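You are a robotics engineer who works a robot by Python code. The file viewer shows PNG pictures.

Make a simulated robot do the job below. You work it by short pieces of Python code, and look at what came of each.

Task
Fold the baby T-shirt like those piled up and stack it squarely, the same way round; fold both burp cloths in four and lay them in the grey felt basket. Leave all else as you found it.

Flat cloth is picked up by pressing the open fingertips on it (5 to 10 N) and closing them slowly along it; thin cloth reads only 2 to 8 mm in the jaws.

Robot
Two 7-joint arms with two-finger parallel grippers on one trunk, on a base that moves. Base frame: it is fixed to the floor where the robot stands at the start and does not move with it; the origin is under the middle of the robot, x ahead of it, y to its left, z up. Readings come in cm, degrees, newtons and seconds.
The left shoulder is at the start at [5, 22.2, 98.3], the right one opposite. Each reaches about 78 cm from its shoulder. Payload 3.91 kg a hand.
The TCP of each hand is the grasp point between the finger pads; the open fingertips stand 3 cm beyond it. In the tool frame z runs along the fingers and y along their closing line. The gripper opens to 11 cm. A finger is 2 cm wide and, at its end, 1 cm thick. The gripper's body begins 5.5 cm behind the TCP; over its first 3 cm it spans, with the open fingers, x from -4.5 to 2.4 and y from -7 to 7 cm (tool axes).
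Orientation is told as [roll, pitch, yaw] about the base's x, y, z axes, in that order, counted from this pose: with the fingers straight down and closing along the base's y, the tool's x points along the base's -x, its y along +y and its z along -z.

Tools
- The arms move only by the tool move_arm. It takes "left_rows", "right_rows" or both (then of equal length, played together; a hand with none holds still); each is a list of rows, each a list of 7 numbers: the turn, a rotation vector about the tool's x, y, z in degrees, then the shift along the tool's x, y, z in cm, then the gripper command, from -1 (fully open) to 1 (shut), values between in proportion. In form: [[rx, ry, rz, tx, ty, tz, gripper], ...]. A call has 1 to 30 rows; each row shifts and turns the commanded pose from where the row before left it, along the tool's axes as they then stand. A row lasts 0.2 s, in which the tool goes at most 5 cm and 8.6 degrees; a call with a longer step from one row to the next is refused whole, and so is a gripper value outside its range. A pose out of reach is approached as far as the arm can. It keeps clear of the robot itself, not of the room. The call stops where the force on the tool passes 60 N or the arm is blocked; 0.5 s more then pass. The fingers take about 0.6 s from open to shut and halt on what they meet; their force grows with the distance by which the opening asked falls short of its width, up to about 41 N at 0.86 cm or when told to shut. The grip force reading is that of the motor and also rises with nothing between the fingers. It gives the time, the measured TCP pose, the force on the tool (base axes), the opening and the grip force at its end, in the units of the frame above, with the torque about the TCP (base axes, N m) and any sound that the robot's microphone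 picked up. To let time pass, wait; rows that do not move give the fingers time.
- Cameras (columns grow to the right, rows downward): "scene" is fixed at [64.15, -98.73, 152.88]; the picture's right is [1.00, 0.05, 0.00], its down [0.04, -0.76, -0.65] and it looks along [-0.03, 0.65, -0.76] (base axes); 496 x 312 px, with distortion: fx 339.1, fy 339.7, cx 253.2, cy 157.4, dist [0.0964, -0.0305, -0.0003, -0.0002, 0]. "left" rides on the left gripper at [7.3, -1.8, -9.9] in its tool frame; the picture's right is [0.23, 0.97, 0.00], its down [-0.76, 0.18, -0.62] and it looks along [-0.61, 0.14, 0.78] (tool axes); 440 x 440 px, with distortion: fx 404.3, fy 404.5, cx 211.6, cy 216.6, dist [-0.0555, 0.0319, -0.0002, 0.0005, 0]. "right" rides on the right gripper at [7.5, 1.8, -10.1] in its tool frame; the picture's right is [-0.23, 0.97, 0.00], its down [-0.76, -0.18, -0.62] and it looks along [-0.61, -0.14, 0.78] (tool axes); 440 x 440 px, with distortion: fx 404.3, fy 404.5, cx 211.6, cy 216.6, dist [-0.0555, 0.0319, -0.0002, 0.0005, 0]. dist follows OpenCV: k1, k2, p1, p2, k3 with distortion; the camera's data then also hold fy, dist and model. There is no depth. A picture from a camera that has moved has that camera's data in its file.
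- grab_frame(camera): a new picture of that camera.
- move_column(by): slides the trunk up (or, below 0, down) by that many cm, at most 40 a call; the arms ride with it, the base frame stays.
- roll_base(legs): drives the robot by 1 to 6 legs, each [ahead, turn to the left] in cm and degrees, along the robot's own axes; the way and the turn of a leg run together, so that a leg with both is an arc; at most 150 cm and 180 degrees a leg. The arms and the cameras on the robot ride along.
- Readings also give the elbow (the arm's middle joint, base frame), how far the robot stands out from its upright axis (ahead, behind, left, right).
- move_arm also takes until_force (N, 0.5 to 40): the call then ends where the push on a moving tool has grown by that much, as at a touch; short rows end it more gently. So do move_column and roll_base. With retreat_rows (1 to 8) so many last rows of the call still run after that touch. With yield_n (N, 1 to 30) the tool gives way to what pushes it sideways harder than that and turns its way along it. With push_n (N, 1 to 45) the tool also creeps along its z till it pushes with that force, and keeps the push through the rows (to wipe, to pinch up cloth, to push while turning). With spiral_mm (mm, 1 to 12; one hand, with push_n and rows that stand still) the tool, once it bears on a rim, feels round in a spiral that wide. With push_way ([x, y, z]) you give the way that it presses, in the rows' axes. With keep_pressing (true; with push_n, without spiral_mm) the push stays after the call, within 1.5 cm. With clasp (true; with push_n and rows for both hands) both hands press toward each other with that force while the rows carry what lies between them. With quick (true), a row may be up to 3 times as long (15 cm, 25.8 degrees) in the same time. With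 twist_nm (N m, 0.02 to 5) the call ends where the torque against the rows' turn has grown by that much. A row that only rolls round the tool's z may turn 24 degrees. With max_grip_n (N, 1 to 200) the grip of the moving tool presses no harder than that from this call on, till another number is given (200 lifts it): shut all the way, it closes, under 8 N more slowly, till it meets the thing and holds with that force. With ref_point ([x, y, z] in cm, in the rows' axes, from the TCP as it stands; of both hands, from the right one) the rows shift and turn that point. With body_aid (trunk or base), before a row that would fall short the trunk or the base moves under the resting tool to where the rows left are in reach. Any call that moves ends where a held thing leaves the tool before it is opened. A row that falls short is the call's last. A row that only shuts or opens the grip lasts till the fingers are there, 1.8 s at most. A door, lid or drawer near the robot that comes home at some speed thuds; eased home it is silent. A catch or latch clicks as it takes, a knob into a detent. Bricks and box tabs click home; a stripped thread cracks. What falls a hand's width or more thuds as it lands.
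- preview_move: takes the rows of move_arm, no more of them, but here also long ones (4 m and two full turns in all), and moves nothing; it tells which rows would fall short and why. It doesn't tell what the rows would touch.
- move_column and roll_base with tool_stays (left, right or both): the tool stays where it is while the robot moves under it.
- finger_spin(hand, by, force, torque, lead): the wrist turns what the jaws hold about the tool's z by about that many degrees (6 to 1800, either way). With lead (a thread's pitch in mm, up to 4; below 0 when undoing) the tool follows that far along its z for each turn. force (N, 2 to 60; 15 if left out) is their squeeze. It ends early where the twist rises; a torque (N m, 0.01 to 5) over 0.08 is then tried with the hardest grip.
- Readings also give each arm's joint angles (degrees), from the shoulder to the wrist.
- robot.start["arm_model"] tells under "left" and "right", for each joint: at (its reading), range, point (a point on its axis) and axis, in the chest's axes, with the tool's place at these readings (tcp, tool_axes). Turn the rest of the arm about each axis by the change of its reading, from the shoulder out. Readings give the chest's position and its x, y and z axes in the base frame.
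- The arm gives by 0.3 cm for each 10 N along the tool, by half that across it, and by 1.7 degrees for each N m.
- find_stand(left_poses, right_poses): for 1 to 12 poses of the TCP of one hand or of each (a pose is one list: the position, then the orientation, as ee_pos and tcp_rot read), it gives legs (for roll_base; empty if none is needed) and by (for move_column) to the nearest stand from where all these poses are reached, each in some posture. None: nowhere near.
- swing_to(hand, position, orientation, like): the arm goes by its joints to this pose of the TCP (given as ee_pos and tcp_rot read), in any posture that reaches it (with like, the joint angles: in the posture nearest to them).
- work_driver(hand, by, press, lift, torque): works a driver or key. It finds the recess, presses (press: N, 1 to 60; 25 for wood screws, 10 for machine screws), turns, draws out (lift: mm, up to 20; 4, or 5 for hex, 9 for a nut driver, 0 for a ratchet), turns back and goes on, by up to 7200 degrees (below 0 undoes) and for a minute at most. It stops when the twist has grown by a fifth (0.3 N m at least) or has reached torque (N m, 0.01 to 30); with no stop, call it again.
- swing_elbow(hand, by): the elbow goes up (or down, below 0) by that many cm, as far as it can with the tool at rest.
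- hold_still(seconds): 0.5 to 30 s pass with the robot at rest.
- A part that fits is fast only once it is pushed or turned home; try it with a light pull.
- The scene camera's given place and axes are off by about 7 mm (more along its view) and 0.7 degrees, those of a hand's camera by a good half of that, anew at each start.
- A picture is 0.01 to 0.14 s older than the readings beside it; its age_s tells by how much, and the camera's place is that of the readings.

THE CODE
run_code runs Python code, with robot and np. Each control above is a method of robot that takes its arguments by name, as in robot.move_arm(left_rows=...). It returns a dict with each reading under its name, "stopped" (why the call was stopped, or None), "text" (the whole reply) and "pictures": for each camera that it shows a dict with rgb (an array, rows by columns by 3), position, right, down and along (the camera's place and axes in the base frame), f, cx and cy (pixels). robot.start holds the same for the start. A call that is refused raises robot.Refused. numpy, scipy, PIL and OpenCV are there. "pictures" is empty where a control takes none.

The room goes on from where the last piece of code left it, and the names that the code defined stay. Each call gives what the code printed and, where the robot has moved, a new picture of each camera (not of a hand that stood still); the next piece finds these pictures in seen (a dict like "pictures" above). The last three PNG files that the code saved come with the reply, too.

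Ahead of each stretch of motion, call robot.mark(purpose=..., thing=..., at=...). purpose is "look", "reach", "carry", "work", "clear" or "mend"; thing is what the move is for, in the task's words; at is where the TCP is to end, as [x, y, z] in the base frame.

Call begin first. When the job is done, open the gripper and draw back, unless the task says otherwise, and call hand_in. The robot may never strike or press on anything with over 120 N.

Request:
begin()

```text
The code runs in /workdir/runs/start0.
clock: 0.0
left_ee_pos: [34.13, 0.44, 95.57]
left_tcp_rot: [0.0, -0.1, 0.0]
left_ft_force: [0.0, 0.0, 0.0]
left_torque: [0.0, 0.0, 0.0]
left_opening: 11.0
left_finger_force: 0.1
left_joint angles: [99.7, 13.3, -68.6, 102.3, -74.9, 110.6, -86.5]
left_elbow: [33.8, 27.3, 104.0]
right_ee_pos: [34.86, -30.79, 105.72]
right_tcp_rot: [0.1, 0.0, 0.0]
right_ft_force: [0.0, 0.0, 0.0]
right_torque: [0.0, 0.0, 0.0]
right_opening: 11.0
right_finger_force: 0.0
right_joint angles: [-9.1, 131.4, 34.6, 99.8, -45.2, 100.0, -149.6]
right_elbow: [9.9, -43.8, 118.3]
trunk travel left (down, up): [-22.5, 25.7]
robot x, y, heading: [-0.17, -0.18, 0.4]
stands out: [40.0, 29.0, 33.0, 51.0]
chest position: [-0.0, 0.0, 98.3]
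chest axes: [[1.0, 0.0, 0.0], [0.0, 1.0, 0.0], [0.0, 0.0, 1.0]]
at 0 s; pictures: scene, right, left
```

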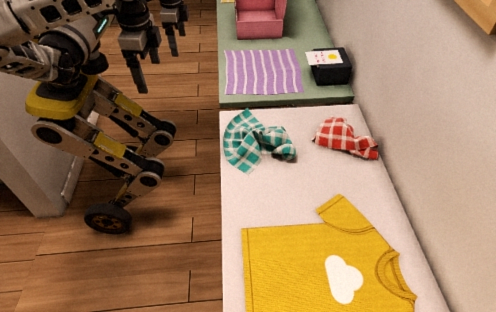

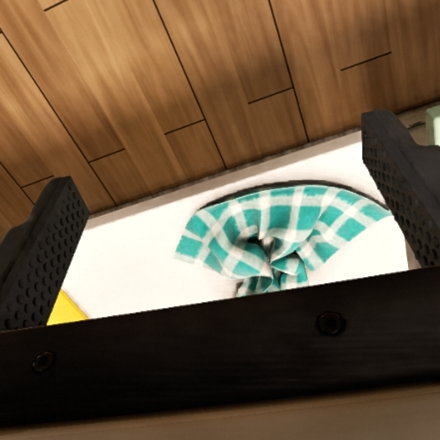

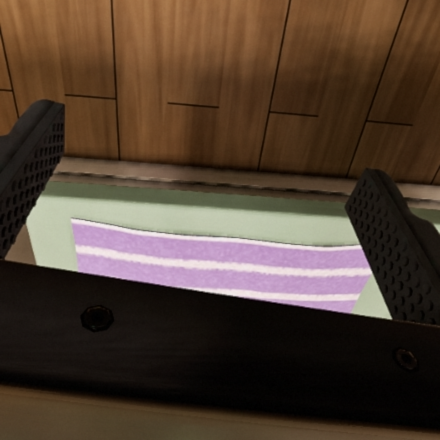

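```python
import numpy as np, cv2
from PIL import Image
print(robot.start.keys())
for k,v in robot.start.items():
    if k not in('pictures','text'): print(k,v)
for c,p in robot.start['pictures'].items():
    print(c,{k:v for k,v in p.items() if k!='rgb'})
def save(name,rgb,s=3,crop=None):
    im=Image.fromarray(np.asarray(rgb).astype(np.uint8))
    if crop: im=im.crop(crop)
    im=im.resize((int(im.width*s),int(im.height*s)),Image.LANCZOS)
    im.save(name)
save('scene0.png',robot.start['pictures']['scene']['rgb'],3)
print([m for m in dir(robot) if not m.startswith('_')])
```

```text
dict_keys(['stopped', 'text', 'clock', 'left_ee_pos', 'left_tcp_rot', 'left_ft_force', 'left_torque', 'left_opening', 'left_finger_force', 'left_joint angles', 'left_elbow', 'right_ee_pos', 'right_tcp_rot', 'right_ft_force', 'right_torque', 'right_opening', 'right_finger_force', 'right_joint angles', 'right_elbow', 'trunk travel left (down, up)', 'robot x, y, heading', 'stands out', 'chest position', 'chest axes', 'pictures', 'arm_model'])
stopped None
clock 0.0
left_ee_pos [34.13, 0.44, 95.57]
left_tcp_rot [0.0, -0.1, 0.0]
left_ft_force [0.0, 0.0, 0.0]
left_torque [0.0, 0.0, 0.0]
left_opening 11.0
left_finger_force 0.1
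left_joint angles [99.7, 13.3, -68.6, 102.3, -74.9, 110.6, -86.5]
left_elbow [33.8, 27.3, 104.0]
right_ee_pos [34.86, -30.79, 105.72]
right_tcp_rot [0.1, 0.0, 0.0]
right_ft_force [0.0, 0.0, 0.0]
right_torque [0.0, 0.0, 0.0]
right_opening 11.0
right_finger_force 0.0
right_joint angles [-9.1, 131.4, 34.6, 99.8, -45.2, 100.0, -149.6]
right_elbow [9.9, -43.8, 118.3]
trunk travel left (down, up) [-22.5, 25.7]
robot x, y, heading [-0.17, -0.18, 0.4]
stands out [40.0, 29.0, 33.0, 51.0]
chest position [-0.0, 0.0, 98.3]
chest axes [[1.0, 0.0, 0.0], [0.0, 1.0, 0.0], [0.0, 0.0, 1.0]]
arm_model {'left': {'at': [99.68, 13.33, -68.61, 102.34, -74.93, 110.61, -86.47], 'range': [[-66.0, 170.0], [-23.0, 147.0], [-147.0, 147.0], [2.0, 144.0], [-164.0, 164.0], [-115.0, 115.0], [-172.0, 172.0]], 'point': [[5.0, 15.78, 0.0], [5.0, 22.22, 0.0], [13.56, 24.28, 1.46], [33.85, 27.27, 5.66], [35.25, 18.73, 9.39], [34.11, 0.43, 16.27], [34.12, 0.43, 10.77]], 'axis': [[0.0, -1.0, 0.0], [-0.1682, 0.0, 0.9858], [-0.9592, -0.2306, -0.1636], [0.2395, -0.3549, -0.9037], [0.0581, 0.9344, -0.3515], [0.9981, -0.0617, 0.0011], [-0.0011, -0.0005, 1.0]], 'slides': [False, False, False, False, False, False, False], 'tcp': [34.13, 0.44, -2.73], 'tool_axes': [[-1.0, 0.0002, -0.0011], [0.0002, 1.0, 0.0005], [0.0011, 0.0005, -1.0]]}, 'right': {'at': [-9.12, 131.39, 34.59, 99.82, -45.24, 99.98, -149.65], 'range': [[-66.0, 170.0], [-23.0, 147.0], [-147.0, 147.0], [2.0, 144.0], [-164.0, 164.0], [-115.0, 115.0], [-172.0, 172.0]], 'point': [[5.0, -15.78, 0.0], [5.0, -22.22, 0.0], [5.94, -28.92, 5.83], [9.88, -43.8, 20.01], [18.22, -40.56, 23.0], [34.85, -30.82, 26.42], [34.86, -30.81, 20.92]], 'axis': [[0.0, -1.0, 0.0], [-0.9874, 0.0, 0.1585], [0.1048, -0.7502, 0.6528], [-0.4626, 0.5443, 0.6998], [0.8496, 0.4977, 0.1745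], [-0.5056, 0.8627, 0.0009], [0.0005, 0.0013, -1.0]], 'slides': [False, False, False, False, False, False, False], 'tcp': [34.86, -30.79, 7.42], 'tool_axes': [[-1.0, -0.0003, -0.0005], [-0.0003, 1.0, 0.0013], [0.0005, 0.0013, -1.0]]}}
scene {'position': array([ 64.15, -98.73, 152.88]), 'right': array([0.9987, 0.0518, 0.    ]), 'down': array([ 0.0392, -0.7551, -0.6545]), 'along': array([-0.0339,  0.6536, -0.7561]), 'f': 339.1, 'cx': 253.2, 'cy': 157.4, 'fy': 339.7, 'dist': array([ 0.0964, -0.0305, -0.0003, -0.0002,  0.    ]), 'model': 'radial', 'age_s': 0.06}
right {'position': array([ 27.34, -29.08, 115.84]), 'right': array([0.227 , 0.9739, 0.0018]), 'down': array([ 0.7618, -0.1786,  0.6228]), 'along': array([ 0.6069, -0.14  , -0.7823]), 'f': 404.3, 'cx': 211.6, 'cy': 216.6, 'fy': 404.5, 'dist': array([-0.0555,  0.0319, -0.0002,  0.0005,  0.    ]), 'model': 'radial', 'age_s': 0.029}
left {'position': array([ 26.82,  -1.37, 105.35]), 'right': array([-2.265e-01,  9.740e-01, -3.000e-04]), 'down': array([0.7609, 0.1771, 0.6242]), 'along': array([ 0.608 ,  0.1412, -0.7813]), 'f': 404.3, 'cx': 211.6, 'cy': 216.6, 'fy': 404.5, 'dist': array([-0.0555,  0.0319, -0.0002,  0.0005,  0.    ]), 'model': 'radial', 'age_s': 0.031}
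['Refused', 'start']
at 0 s; pictures: scene0.png
```

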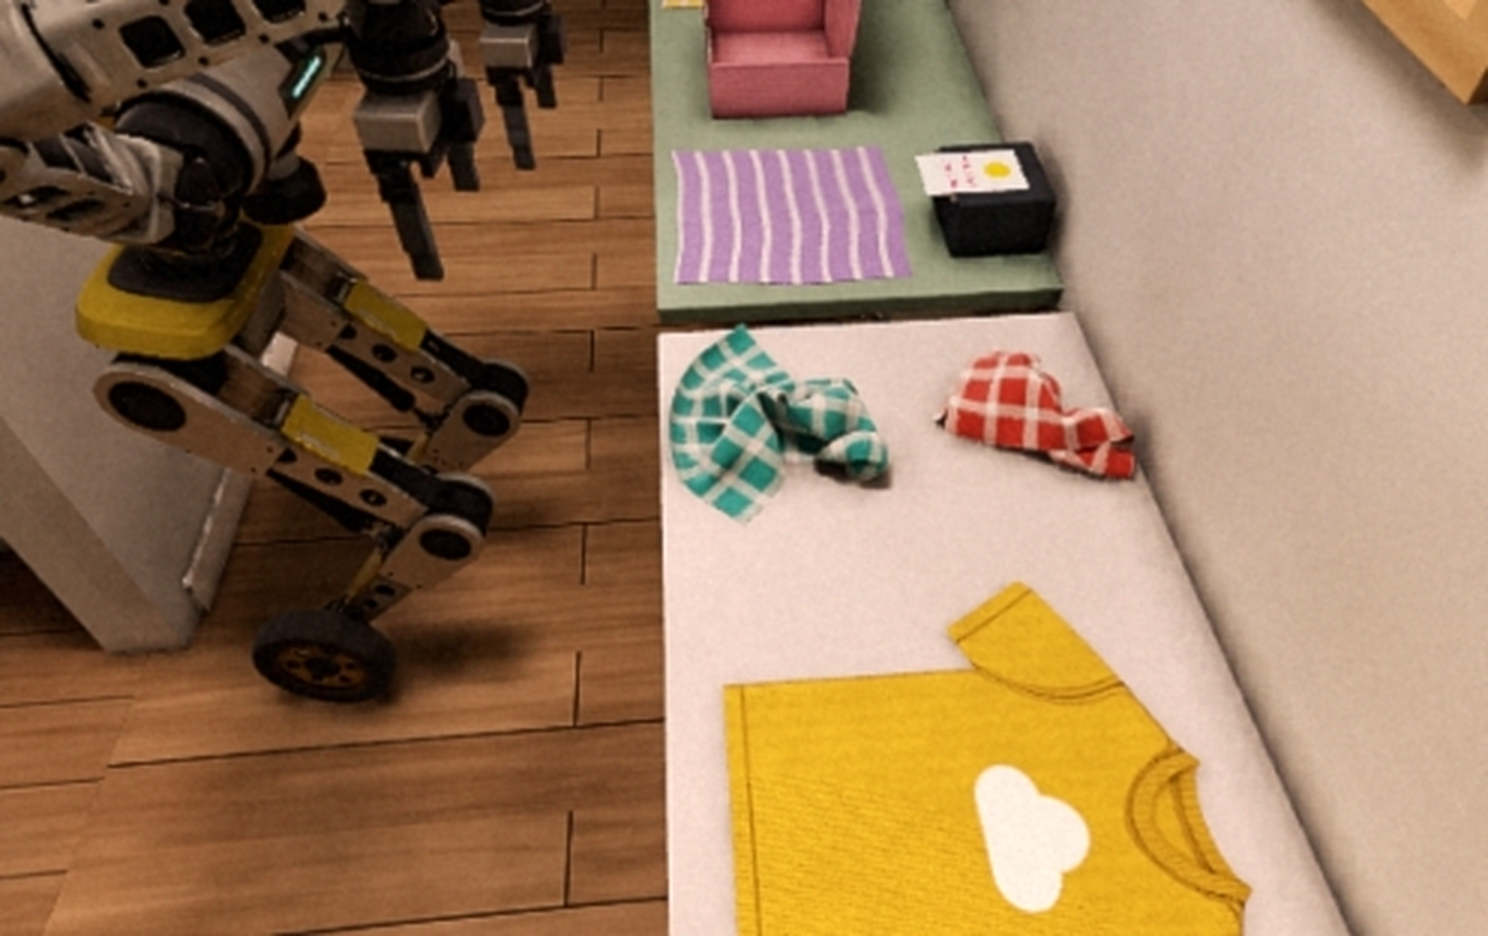

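```python
from scipy.spatial.transform import Rotation as Rot
def camK(p): 
    return np.array([[p['f'],0,p['cx']],[0,p.get('fy',p['f']),p['cy']],[0,0,1.]])
def camR(p): return np.array([p['right'],p['down'],p['along']],float)
def ray(p,u,v):
    n=cv2.undistortPoints(np.array([[[u,v]]],float),camK(p),np.array(p['dist'],float))[0,0]
    d=camR(p).T@np.array([n[0],n[1],1.]); return d/np.linalg.norm(d)
def onz(p,u,v,z):
    d=ray(p,u,v); o=np.array(p['position'],float); return o+d*(z-o[2])/d[2]
def proj(p,P):
    P=np.atleast_2d(np.array(P,float)); Q=(P-np.array(p['position']))@camR(p).T
    x=Q[:,0]/Q[:,2]; y=Q[:,1]/Q[:,2]; k1,k2,p1,p2,k3=p['dist']; r2=x*x+y*y
    s=1+k1*r2+k2*r2**2+k3*r2**3
    xd=x*s+2*p1*x*y+p2*(r2+2*x*x); yd=y*s+p1*(r2+2*y*y)+2*p2*x*y
    uv=np.stack([p['f']*xd+p['cx'],p.get('fy',p['f'])*yd+p['cy']],1)
    uv[(Q[:,2]<=0)|(r2>1.3)]=-1e4
    return uv
def tri(obs):
    A=np.zeros((3,3));b=np.zeros(3);rs=[]
    for p,u,v in obs:
        d=ray(p,u,v);M=np.eye(3)-np.outer(d,d);A+=M;b+=M@np.array(p['position']);rs.append((M,np.array(p['position'])))
    X=np.linalg.solve(A,b); return X,[round(float(np.linalg.norm(M@(X-o))),2) for M,o in rs]
S0=robot.start['pictures']
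save('r0.png',S0['right']['rgb'],2.5); save('l0.png',S0['left']['rgb'],2.5)
np.set_printoptions(precision=2,suppress=True)
print(tri([(S0['scene'],746/3,521/3),(S0['right'],174,256)]))
print(tri([(S0['scene'],741/3,325/3),(S0['right'],393,213)]))
print(tri([(S0['scene'],677/3,283/3),(S0['left'],71,219)]))
print(tri([(S0['scene'],726/3,686/3),(S0['right'],62,290)]))
```

```text
(array([ 60.03, -41.48,  79.94]), [0.13, 0.13])
(array([ 57.99, -15.97,  81.24]), [0.24, 0.24])
(array([49.97, -7.89, 79.59]), [0.19, 0.19])
(array([ 60.51, -57.74,  80.78]), [1.47, 1.47])
at 0 s; pictures: r0.png, l0.png
```

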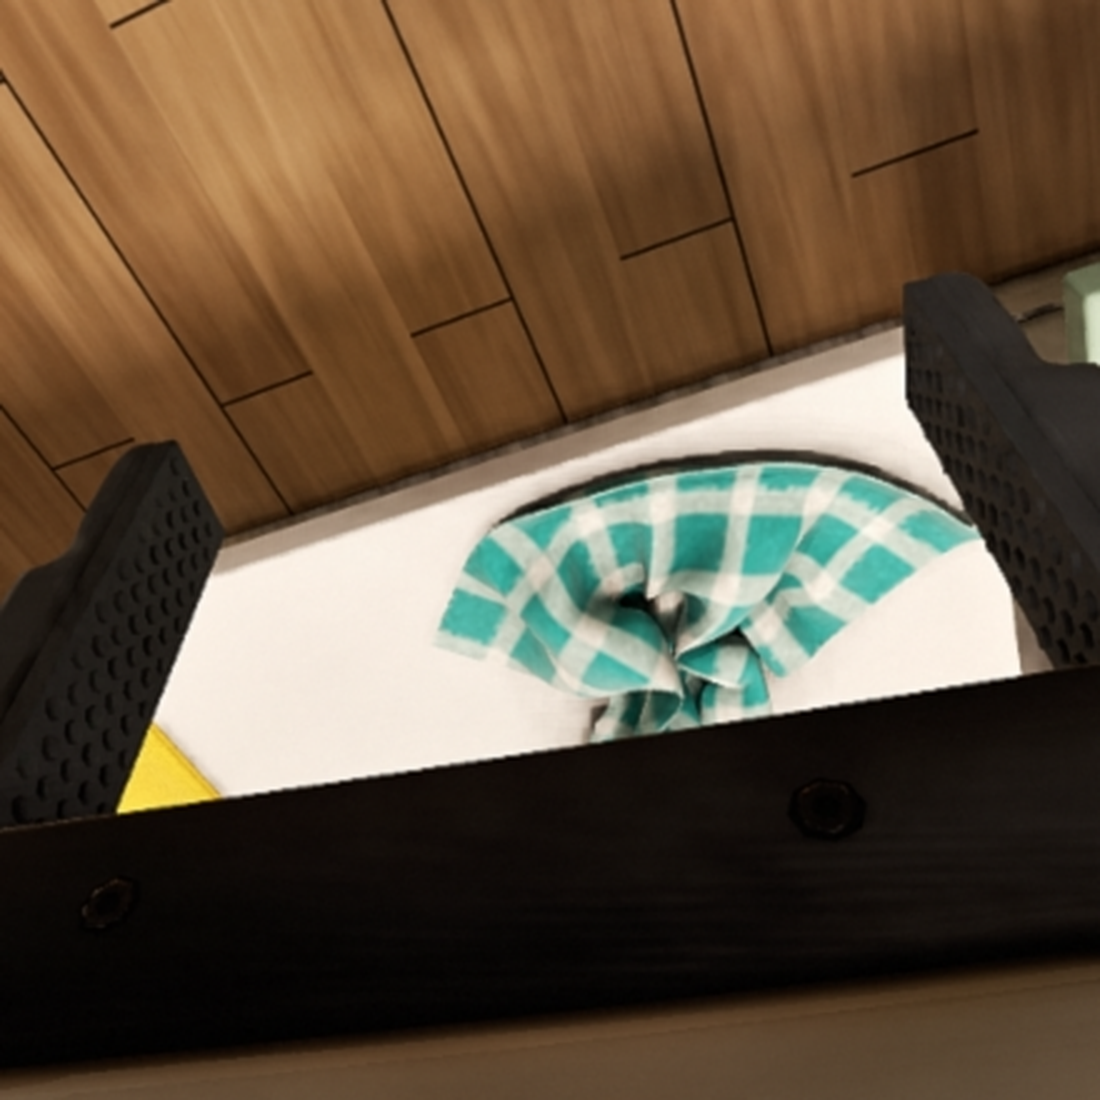

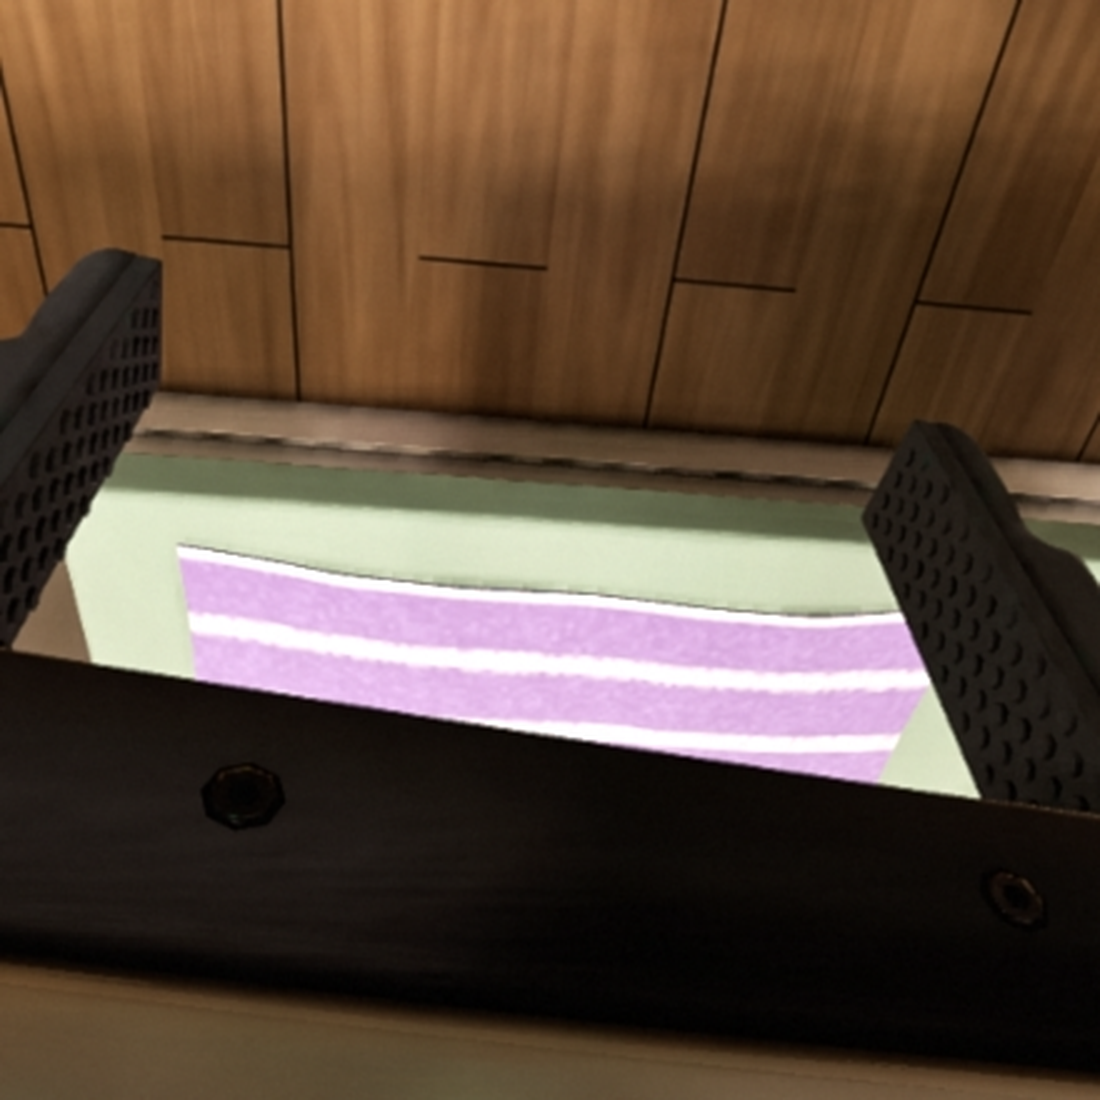

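```python
def ortho(p,z,xr,yr,s=10,grid=5,name=None,raw=False):
    # picture: up = +x, left = +y
    xs=np.arange(xr[1],xr[0],-1/s); ys=np.arange(yr[1],yr[0],-1/s)
    X,Y=np.meshgrid(xs,ys,indexing='ij')
    uv=proj(p,np.stack([X.ravel(),Y.ravel(),np.full(X.size,z)],1)).astype(np.float32)
    im=cv2.remap(np.asarray(p['rgb']).astype(np.uint8),uv[:,0].reshape(X.shape),uv[:,1].reshape(X.shape),cv2.INTER_CUBIC)
    if raw: return im
    im=drawgrid(im,xr,yr,s,grid)
    if name: Image.fromarray(im).save(name)
    return im
def drawgrid(im,xr,yr,s,grid):
    im=im.copy(); ov=im.copy()
    if not grid: return im
    for x in np.arange(np.ceil(xr[0]/grid)*grid,xr[1],grid):
        r=int(round((xr[1]-x)*s)); cv2.line(ov,(0,r),(im.shape[1],r),(0,0,255),1)
    for y in np.arange(np.ceil(yr[0]/grid)*grid,yr[1],grid):
        c=int(round((yr[1]-y)*s)); cv2.line(ov,(c,0),(c,im.shape[0]),(0,0,255),1)
    im=cv2.addWeighted(ov,0.25,im,0.75,0)
    for x in np.arange(np.ceil(xr[0]/grid)*grid,xr[1],grid):
        r=int(round((xr[1]-x)*s)); cv2.putText(im,'%g'%x,(2,r-2),0,0.42,(0,60,255),1,cv2.LINE_AA)
    for y in np.arange(np.ceil(yr[0]/grid)*grid,yr[1],grid):
        c=int(round((yr[1]-y)*s)); cv2.putText(im,'%g'%y,(c+2,12),0,0.42,(0,60,255),1,cv2.LINE_AA)
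    return im
ortho(S0['scene'],79.5,(35,115),(-90,65),9,5,'o0.png');
ortho(S0['scene'],0,(-90,70),(-80,140),5,10,'o1.png');
```

```text
at 0 s; pictures: o0.png, o1.png
```

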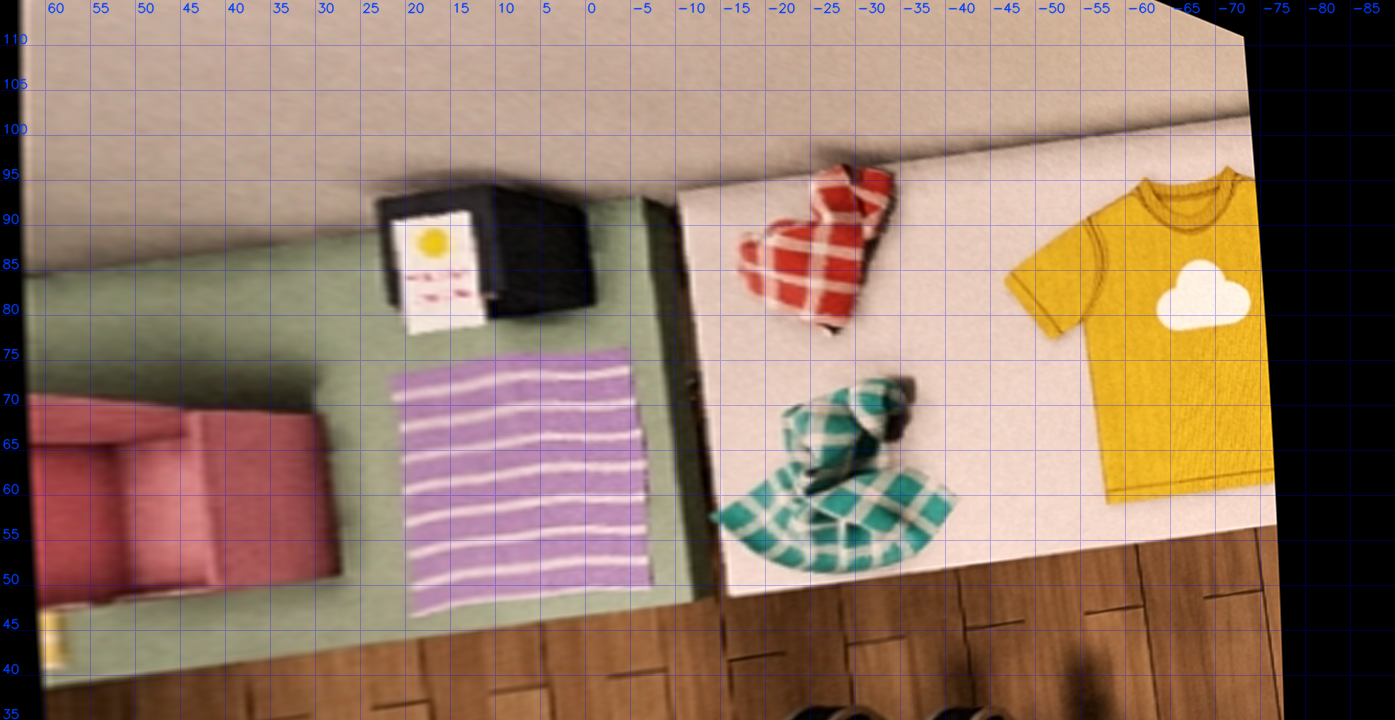

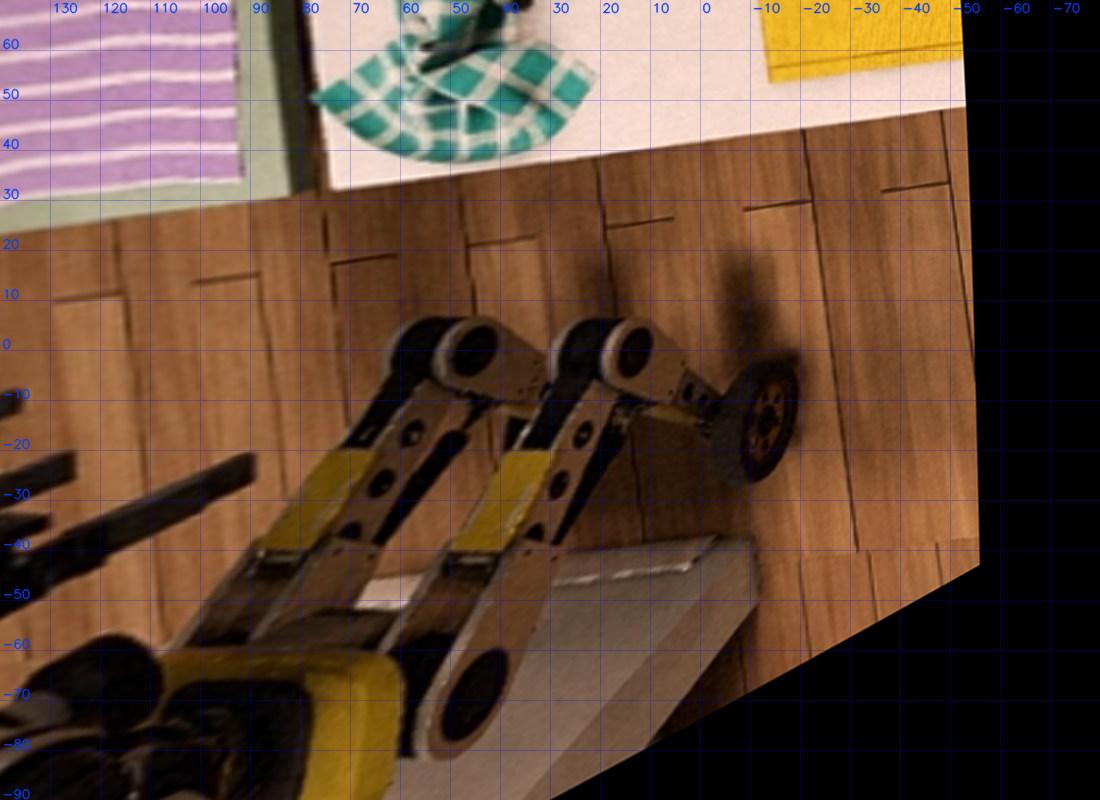

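```python
R0=np.diag([-1.,1,-1])
def RM(rpy): return Rot.from_euler('xyz',rpy,degrees=True).as_matrix()@R0
def RPY(R): return Rot.from_matrix(R@R0.T).as_euler('xyz',degrees=True)
ST=dict(robot.start); GR={'left':-1.,'right':-1.}
def upd(r):
    for k,v in r.items():
        if k not in('pictures',): ST[k]=v
    return r
def pose(h): return np.array(ST[h+'_ee_pos'],float),RM(ST[h+'_tcp_rot'])
def show(r=None,hs=('left','right')):
    r=r or ST
    print('t',r.get('clock'),'stopped:',r.get('stopped'),'base',r.get('robot x, y, heading'),'chest',r.get('chest position'))
    for h in hs:
        if h+'_ee_pos' in r: print(' ',h,r[h+'_ee_pos'],r[h+'_tcp_rot'],'F',r.get(h+'_ft_force'),'open',r.get(h+'_opening'),'gf',r.get(h+'_finger_force'),'q',r.get(h+'_joint angles'),'elb',r.get(h+'_elbow'))
def torows(P0,Rr0,seq):
    rows=[];P,R=P0,Rr0
    for (Pn,Rn,g) in seq:
        rv=Rot.from_matrix(R.T@Rn).as_rotvec(degrees=True); t=R.T@(np.array(Pn)-P)
        rows.append([float(x) for x in (*rv,*t,g)]); P,R=np.array(Pn,float),Rn
    return rows
def nsteps(P,R,Pn,Rn,step,ang):
    return max(1,int(np.ceil(max(np.linalg.norm(Pn-P)/step,np.degrees(Rot.from_matrix(R.T@Rn).magnitude())/ang)-1e-6)))
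def interp(P,R,g,Pn,Rn,gn,n):
    rv=Rot.from_matrix(R.T@Rn).as_rotvec()
    return [(P+(Pn-P)*k/n,R@Rot.from_rotvec(rv*k/n).as_matrix(),g+(gn-g)*k/n) for k in range(1,n+1)]
def asR(o): 
    o=np.array(o,float); return o if o.shape==(3,3) else RM(o)
def plan(left=None,right=None,step=4.5,ang=8.0):
    # waypoints: (pos, rpy|R|None, grip|None); both lists equal length
    W={h:w for h,w in(('left',left),('right',right)) if w}
    cur={h:(*pose(h),GR[h]) for h in W}; seq={h:[] for h in W}
    for i in range(len(next(iter(W.values())))):
        tg={}
        for h in W:
            w=W[h][i]; P,R,g=cur[h]
            tg[h]=(P if w[0] is None else np.array(w[0],float),R if w[1] is None else asR(w[1]),g if len(w)<3 or w[2] is None else w[2])
        st=step[i] if isinstance(step,(list,tuple)) else step
        n=max(nsteps(cur[h][0],cur[h][1],tg[h][0],tg[h][1],st,ang) for h in W)
        for h in W:
            seq[h]+=interp(*cur[h],*tg[h],n); cur[h]=tg[h]
    return {h+'_rows':torows(*pose(h),seq[h]) for h in W}
def run(rows,**kw):
    n=len(next(iter(rows.values()))); r=None
    for i in range(0,n,30):
        part={k:v[i:i+30] for k,v in rows.items()}
        r=upd(robot.move_arm(**part,**kw))
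        for k,v in part.items(): GR[k[:-5]]=v[-1][6]
        if r['stopped']: break
    return r
def prev(rows):
    r=robot.preview_move(**{k:v[:30] for k,v in rows.items()}); print(len(next(iter(rows.values()))),'rows:',r['text']); return r
rows=plan(left=[([36,30,112],[0,-30,35])],right=[([36,-48,114],[0,-30,-40])])
prev(rows)
```

```text
8 rows: every row is in reach
at 0 s; pictures: scene
```

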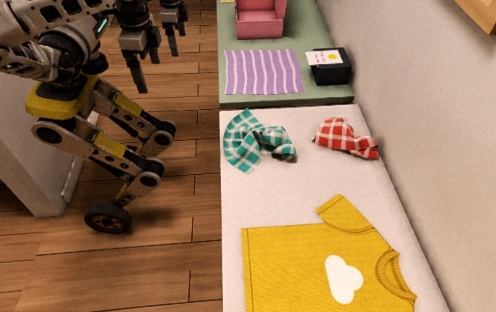

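```python
CAM={}
for h in('left','right'):
    P,R=np.array(robot.start[h+'_ee_pos']),RM(robot.start[h+'_tcp_rot']); p=S0[h]
    CAM[h]=(R.T@(p['position']-P),camR(p)@R)
    print(h,CAM[h])
def vcam(h,P,o):
    R=asR(o); p=dict(S0[h]); p['position']=np.array(P)+R@CAM[h][0]; A=CAM[h][1]@R.T
    p['right'],p['down'],p['along']=A; return p
def foot(h,P,o,z=79.5):
    p=vcam(h,P,o)
    pts=[(0,0),(220,0),(439,0),(439,265),(220,295),(0,325)] if h=='right' else [(0,0),(220,0),(439,0),(439,320),(220,290),(0,258)]
    return np.array([onz(p,u,v,z)[:2] for u,v in pts]).round(0).tolist()
for o in([0,-25,-45],[0,-20,-50],[0,-25,-35]):
    print(o,foot('right',[36,-48,129],o))
for o in([0,-25,45],[0,-20,50],[0,-25,35]):
    print(o,foot('left',[33,30,127],o))
```

```text
left (array([ 7.29, -1.81, -9.79]), array([[ 0.23,  0.97, -0.  ],
       [-0.76,  0.18, -0.62],
       [-0.61,  0.14,  0.78]]))
right (array([  7.52,   1.73, -10.12]), array([[-0.23,  0.97, -0.  ],
       [-0.76, -0.18, -0.62],
       [-0.61, -0.14,  0.78]]))
[0, -25, -45] [[28.0, -83.0], [56.0, -67.0], [86.0, -50.0], [225.0, -128.0], [144.0, -197.0], [56.0, -278.0]]
[0, -20, -50] [[23.0, -77.0], [50.0, -65.0], [80.0, -50.0], [173.0, -117.0], [106.0, -167.0], [32.0, -225.0]]
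[0, -25, -35] [[34.0, -83.0], [59.0, -64.0], [86.0, -41.0], [236.0, -94.0], [168.0, -176.0], [96.0, -271.0]]
[0, -25, 45] [[79.0, 33.0], [50.0, 50.0], [24.0, 64.0], [44.0, 241.0], [124.0, 168.0], [196.0, 103.0]]
[0, -20, 50] [[74.0, 33.0], [45.0, 47.0], [18.0, 59.0], [24.0, 195.0], [92.0, 141.0], [153.0, 94.0]]
[0, -25, 35] [[79.0, 25.0], [53.0, 46.0], [30.0, 65.0], [81.0, 236.0], [147.0, 151.0], [206.0, 74.0]]
at 0 s; pictures: none, as the robot has not moved
```

```python
robot.mark(purpose='look',thing='pile of T-shirts and grey felt basket',at=[36,-48,129])
r=upd(robot.move_column(by=15)); show(r)
rows=plan(left=[([33,28,127],[0,-22,48])],right=[([36,-48,129],[0,-20,-48])])
prev(rows)
r=run(rows); show(r)
L1=r['pictures']; print(L1.keys())
def saveh(name,p,s=2.5): 
    save(name,np.asarray(p['rgb'])[::-1,::-1],s)
saveh('r1.png',L1['right']); saveh('l1.png',L1['left'])
```

```text
t 2.4 stopped: None base [-0.17, -0.18, 0.4] chest [0.01, -0.0, 113.27]
  left [34.14, 0.44, 110.51] [0.0, -0.1, 0.0] F [-1.4, -0.5, -1.0] open 11.0 gf 0.1 q [99.6, 13.3, -68.6, 102.4, -75.0, 110.6, -86.5] elb [33.9, 27.3, 118.9]
  right [34.88, -30.82, 120.6] [0.1, 0.0, 0.0] F [1.5, 0.4, 0.1] open 11.0 gf 0.1 q [-9.2, 131.3, 34.5, 99.9, -45.3, 99.9, -149.6] elb [9.9, -43.8, 133.2]
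8 rows: every row is in reach
t 4.6 stopped: None base [-0.17, -0.18, 0.4] chest [0.01, -0.01, 113.32]
  left [33.01, 28.02, 127.09] [0.0, -22.0, 47.7] F [-0.8, 0.2, 0.9] open 11.0 gf 0.1 q [161.1, 49.7, -112.8, 104.5, -62.2, 115.1, -86.0] elb [12.4, 43.7, 132.6]
  right [35.95, -48.0, 129.12] [0.0, -19.8, -48.2] F [0.2, -1.5, 0.5] open 11.0 gf 0.0 q [2.2, 131.4, 20.9, 78.8, -65.6, 102.6, -131.7] elb [6.1, -44.1, 133.6]
dict_keys([])
Traceback (most recent call last):
  File "code6", line 10, in <module>
    saveh('r1.png',L1['right']); saveh('l1.png',L1['left'])
                   ~~^^^^^^^^^
KeyError: 'right'
at 5 s; pictures: scene, right, left
```

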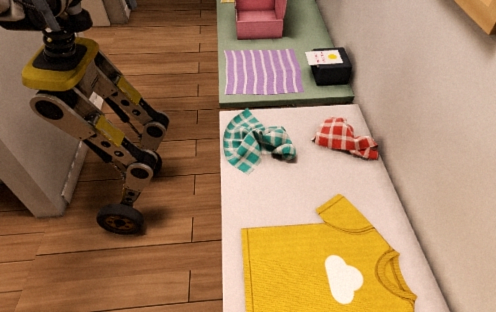

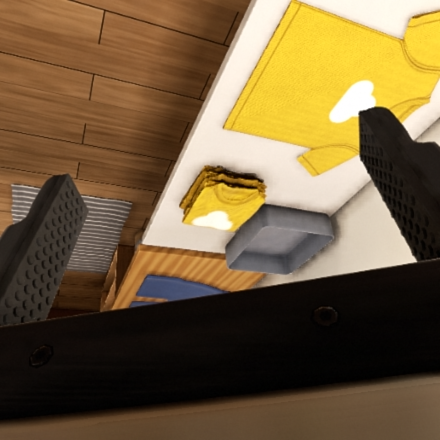

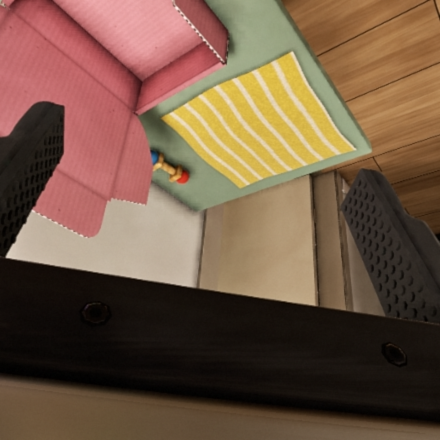

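```python
L1=dict(seen)
def saveh(name,p,s=2.5,crop=None): 
    save(name,np.asarray(p['rgb'])[::-1,::-1],s,crop)
saveh('r1.png',L1['right'],4,(60,130,330,440)); 
ortho(L1['right'],79.5,(45,120),(-165,-45),11,5,'o2.png');
ortho(L1['left'],79.5,(20,100),(25,120),10,5,'o3.png');
```

```text
at 5 s; pictures: r1.png, o2.png, o3.png
```

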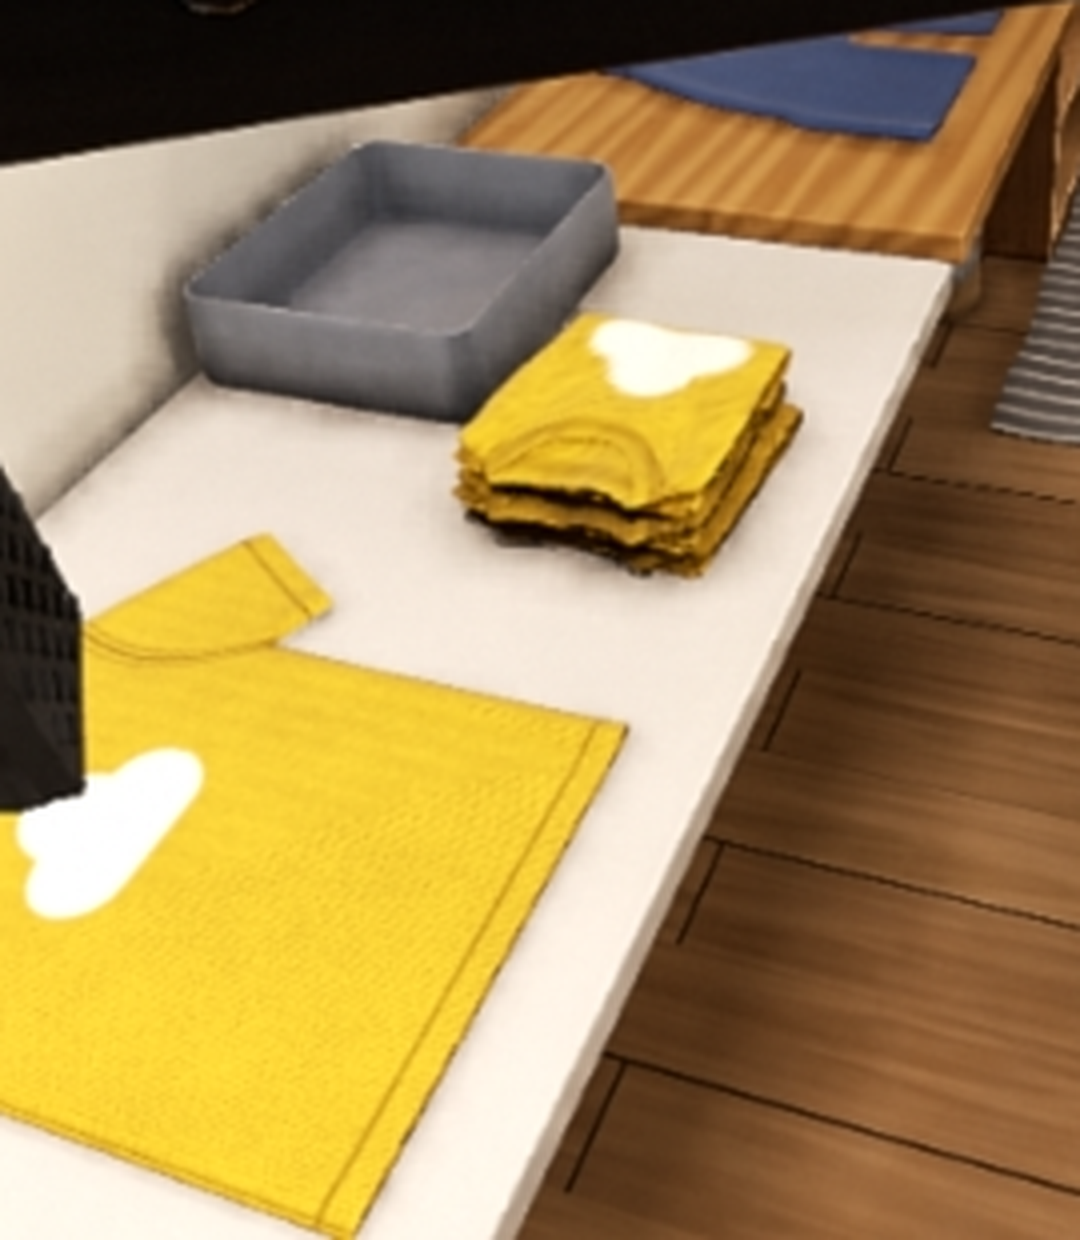

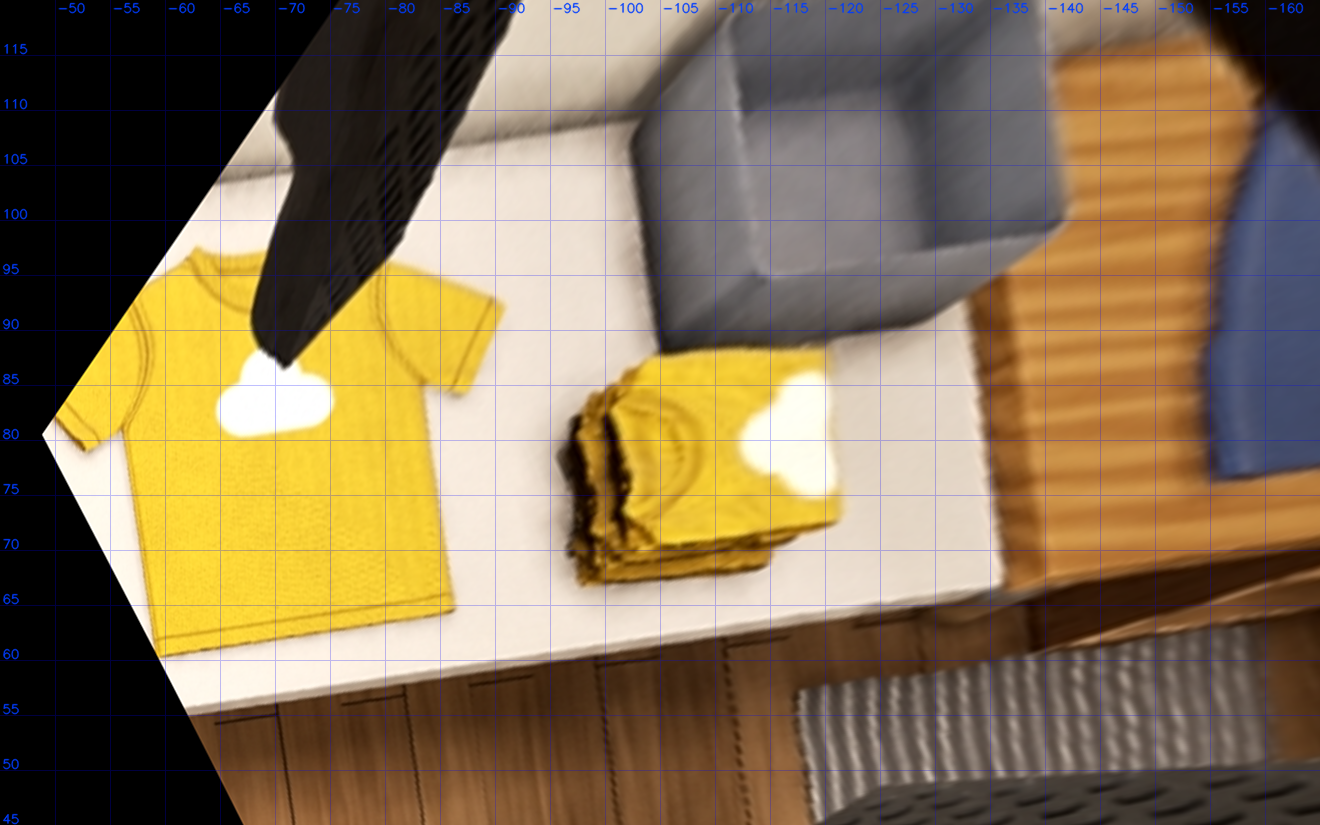

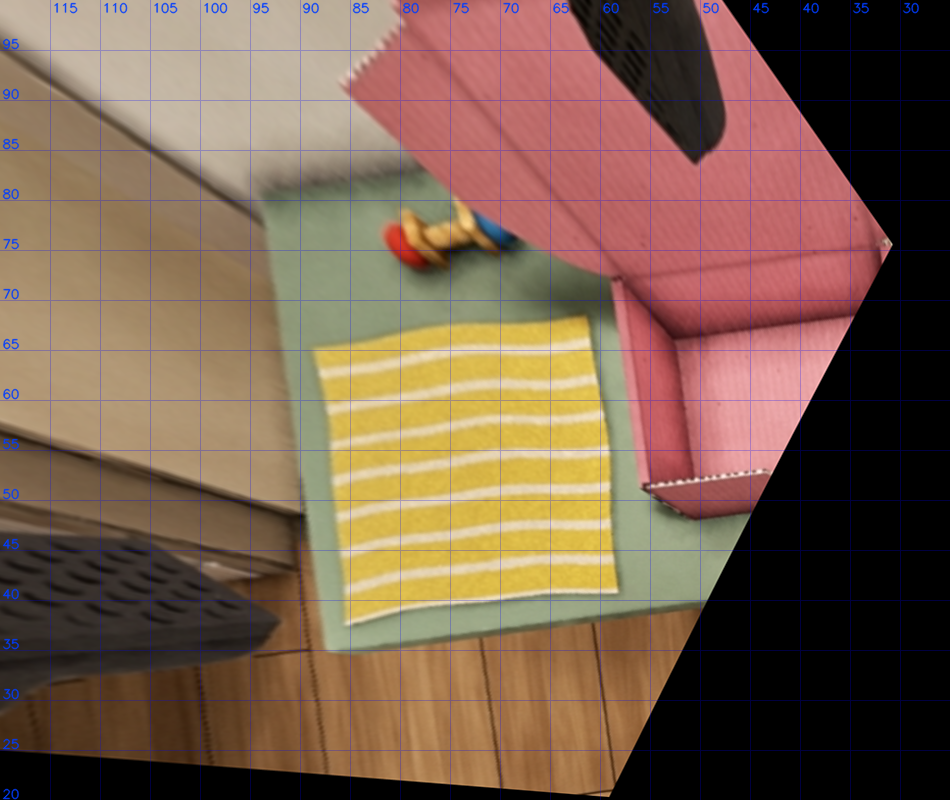

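```python
sc=L1['scene']; save('s1.png',sc['rgb'],5,(0,0,250,250))
def ony(p,u,v,y):
    d=ray(p,u,v); o=np.array(p['position'],float); return o+d*(y-o[1])/d[1]
for nm,u,v in[('wheel',120,219),('knee',146,168),('kneefront',157,165),('hipfront',97,75),('hipback',24,80)]:
    print(nm,ony(sc,u,v,-17),ony(sc,u,v,-10))
pr=L1['right']
print('hemL',tri([(sc,726/3,686/3),(pr,293,0)]))
# sleeve corner, cloud
save('r1b.png',pr['rgb'],4,(170,0,440,290))
print(ST['stands out'],ST['trunk travel left (down, up)'])
```

```text
wheel [ -3.48 -17.     9.87] [ -9.27 -10.    -2.38]
knee [ 18.17 -17.    49.54] [ 14.23 -10.    40.69]
kneefront [ 22.88 -17.    51.66] [ 19.35 -10.    42.99]
hipfront [ 14.39 -17.    92.18] [ 10.12 -10.    86.98]
hipback [ -7.87 -17.    89.12] [-14.04 -10.    83.66]
hemL (array([ 59.58, -58.82,  80.98]), [0.18, 0.18])
[42.0, 29.0, 51.0, 54.0] [-37.5, 10.7]
at 5 s; pictures: s1.png, r1b.png
```

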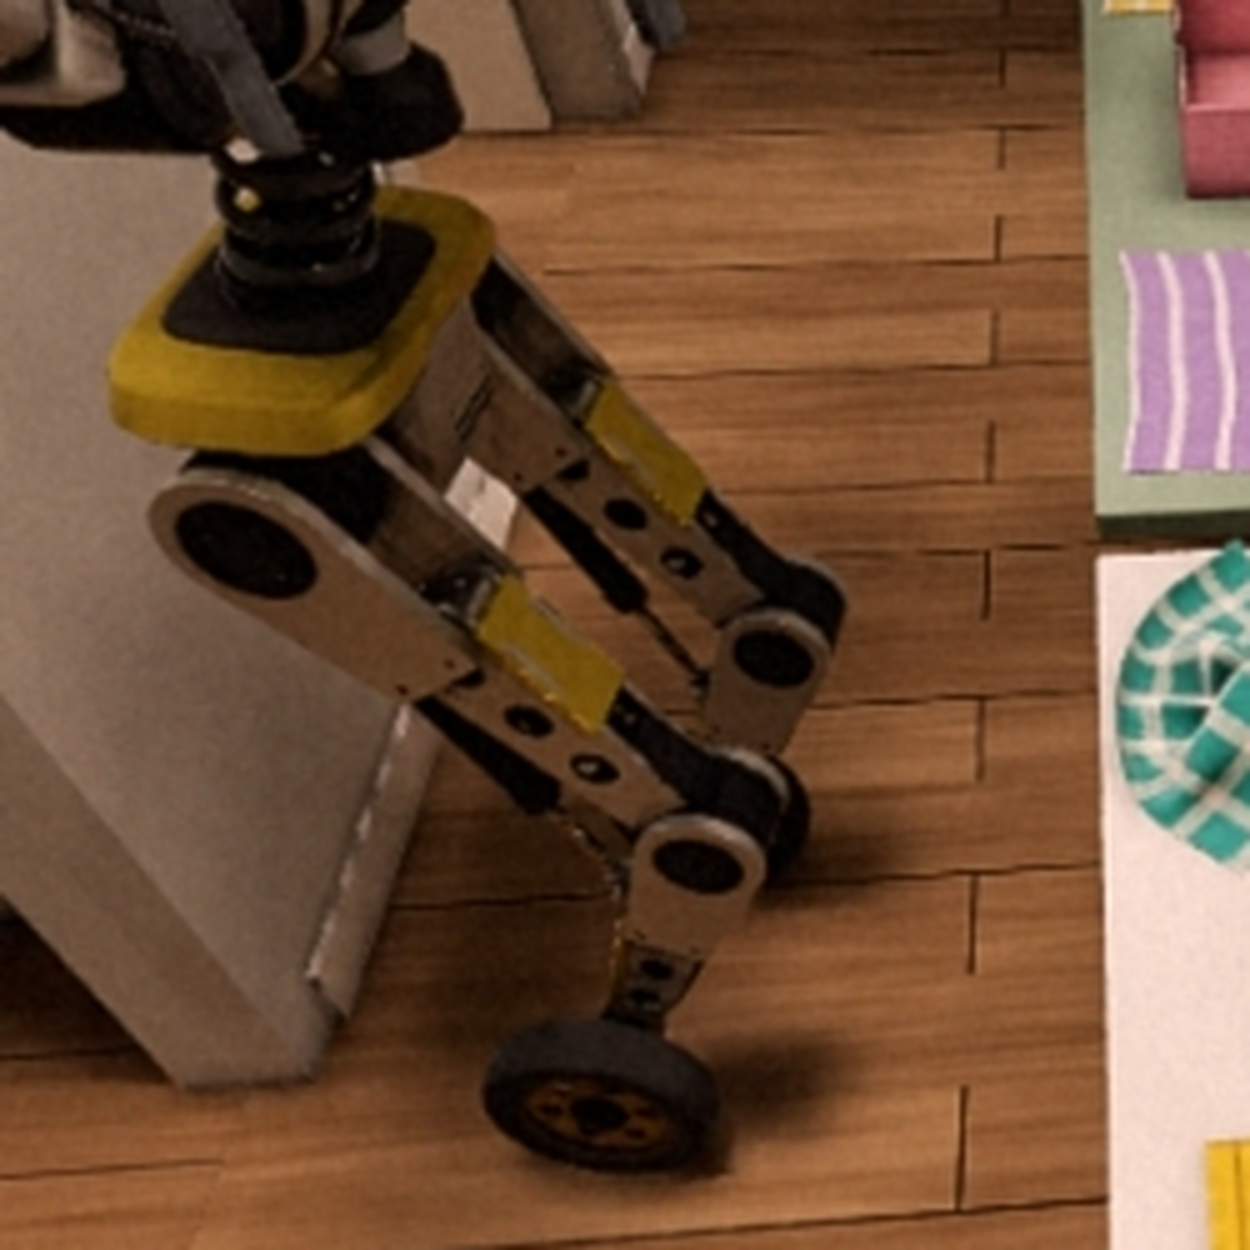

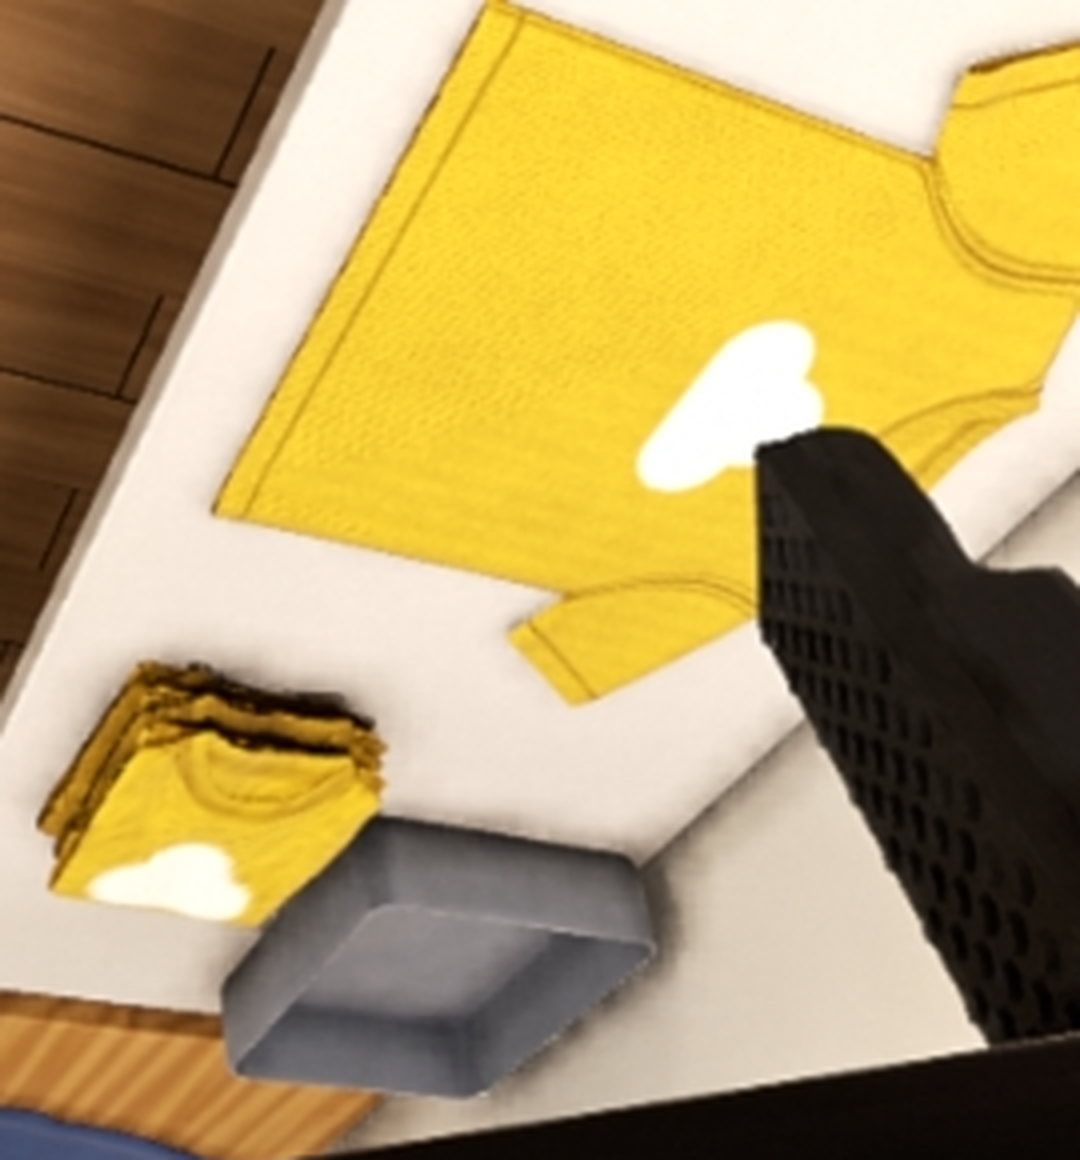

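```python
ZT=81.0
a=onz(sc,658/3,335/3,ZT); b=onz(sc,669/3,935/3,ZT); c=onz(sc,1072/3,313/3,ZT); d=onz(sc,1350/3,935/3,ZT)
print(a,b,c,d, np.degrees(np.arctan2(b[0]-a[0],a[1]-b[1])),np.degrees(np.arctan2(d[0]-c[0],c[1]-d[1])))
e=onz(pr,170+340/4,0,ZT); f=onz(pr,141.5,245,ZT); print(e,f,np.degrees(np.arctan2(f[0]-e[0],e[1]-f[1])),np.degrees(np.arctan2(f[0]-a[0],a[1]-f[1])))
TH=7.6; TO=np.array([49.0,-17.4,0])
RT=Rot.from_euler('z',TH,degrees=True).as_matrix()
def T2B(p): 
    p=np.array(p,float); return TO+p@RT.T+np.array([0,0,ZT])
def B2T(p): return (np.array(p,float)-TO-np.array([0,0,ZT]))@RT
def tcam(p):
    q=dict(p); q['position']=B2T(p['position'])
    for k in('right','down','along'): q[k]=np.array(p[k])@RT
    return q
def tortho(p,h,ur,vr,s=12,grid=5,name=None,raw=False): return ortho(tcam(p),h,ur,vr,s,grid,name,raw)
tortho(sc,0,(-5,50),(-70,5),16,5,'o0.png'); tortho(pr,0,(-5,55),(-125,-30),14,5,'o1.png');
```

```text
[ 49.24 -18.08  81.  ] [ 57.04 -77.31  81.  ] [ 93.07 -12.47  81.  ] [101.44 -74.39  81.  ] 7.499192550299895 7.6986875676307776
[ 54.86 -61.24  81.  ] [  66.27 -134.39   81.  ] 8.864688756142973 8.330106192564296
at 5 s; pictures: o0.png, o1.png
```

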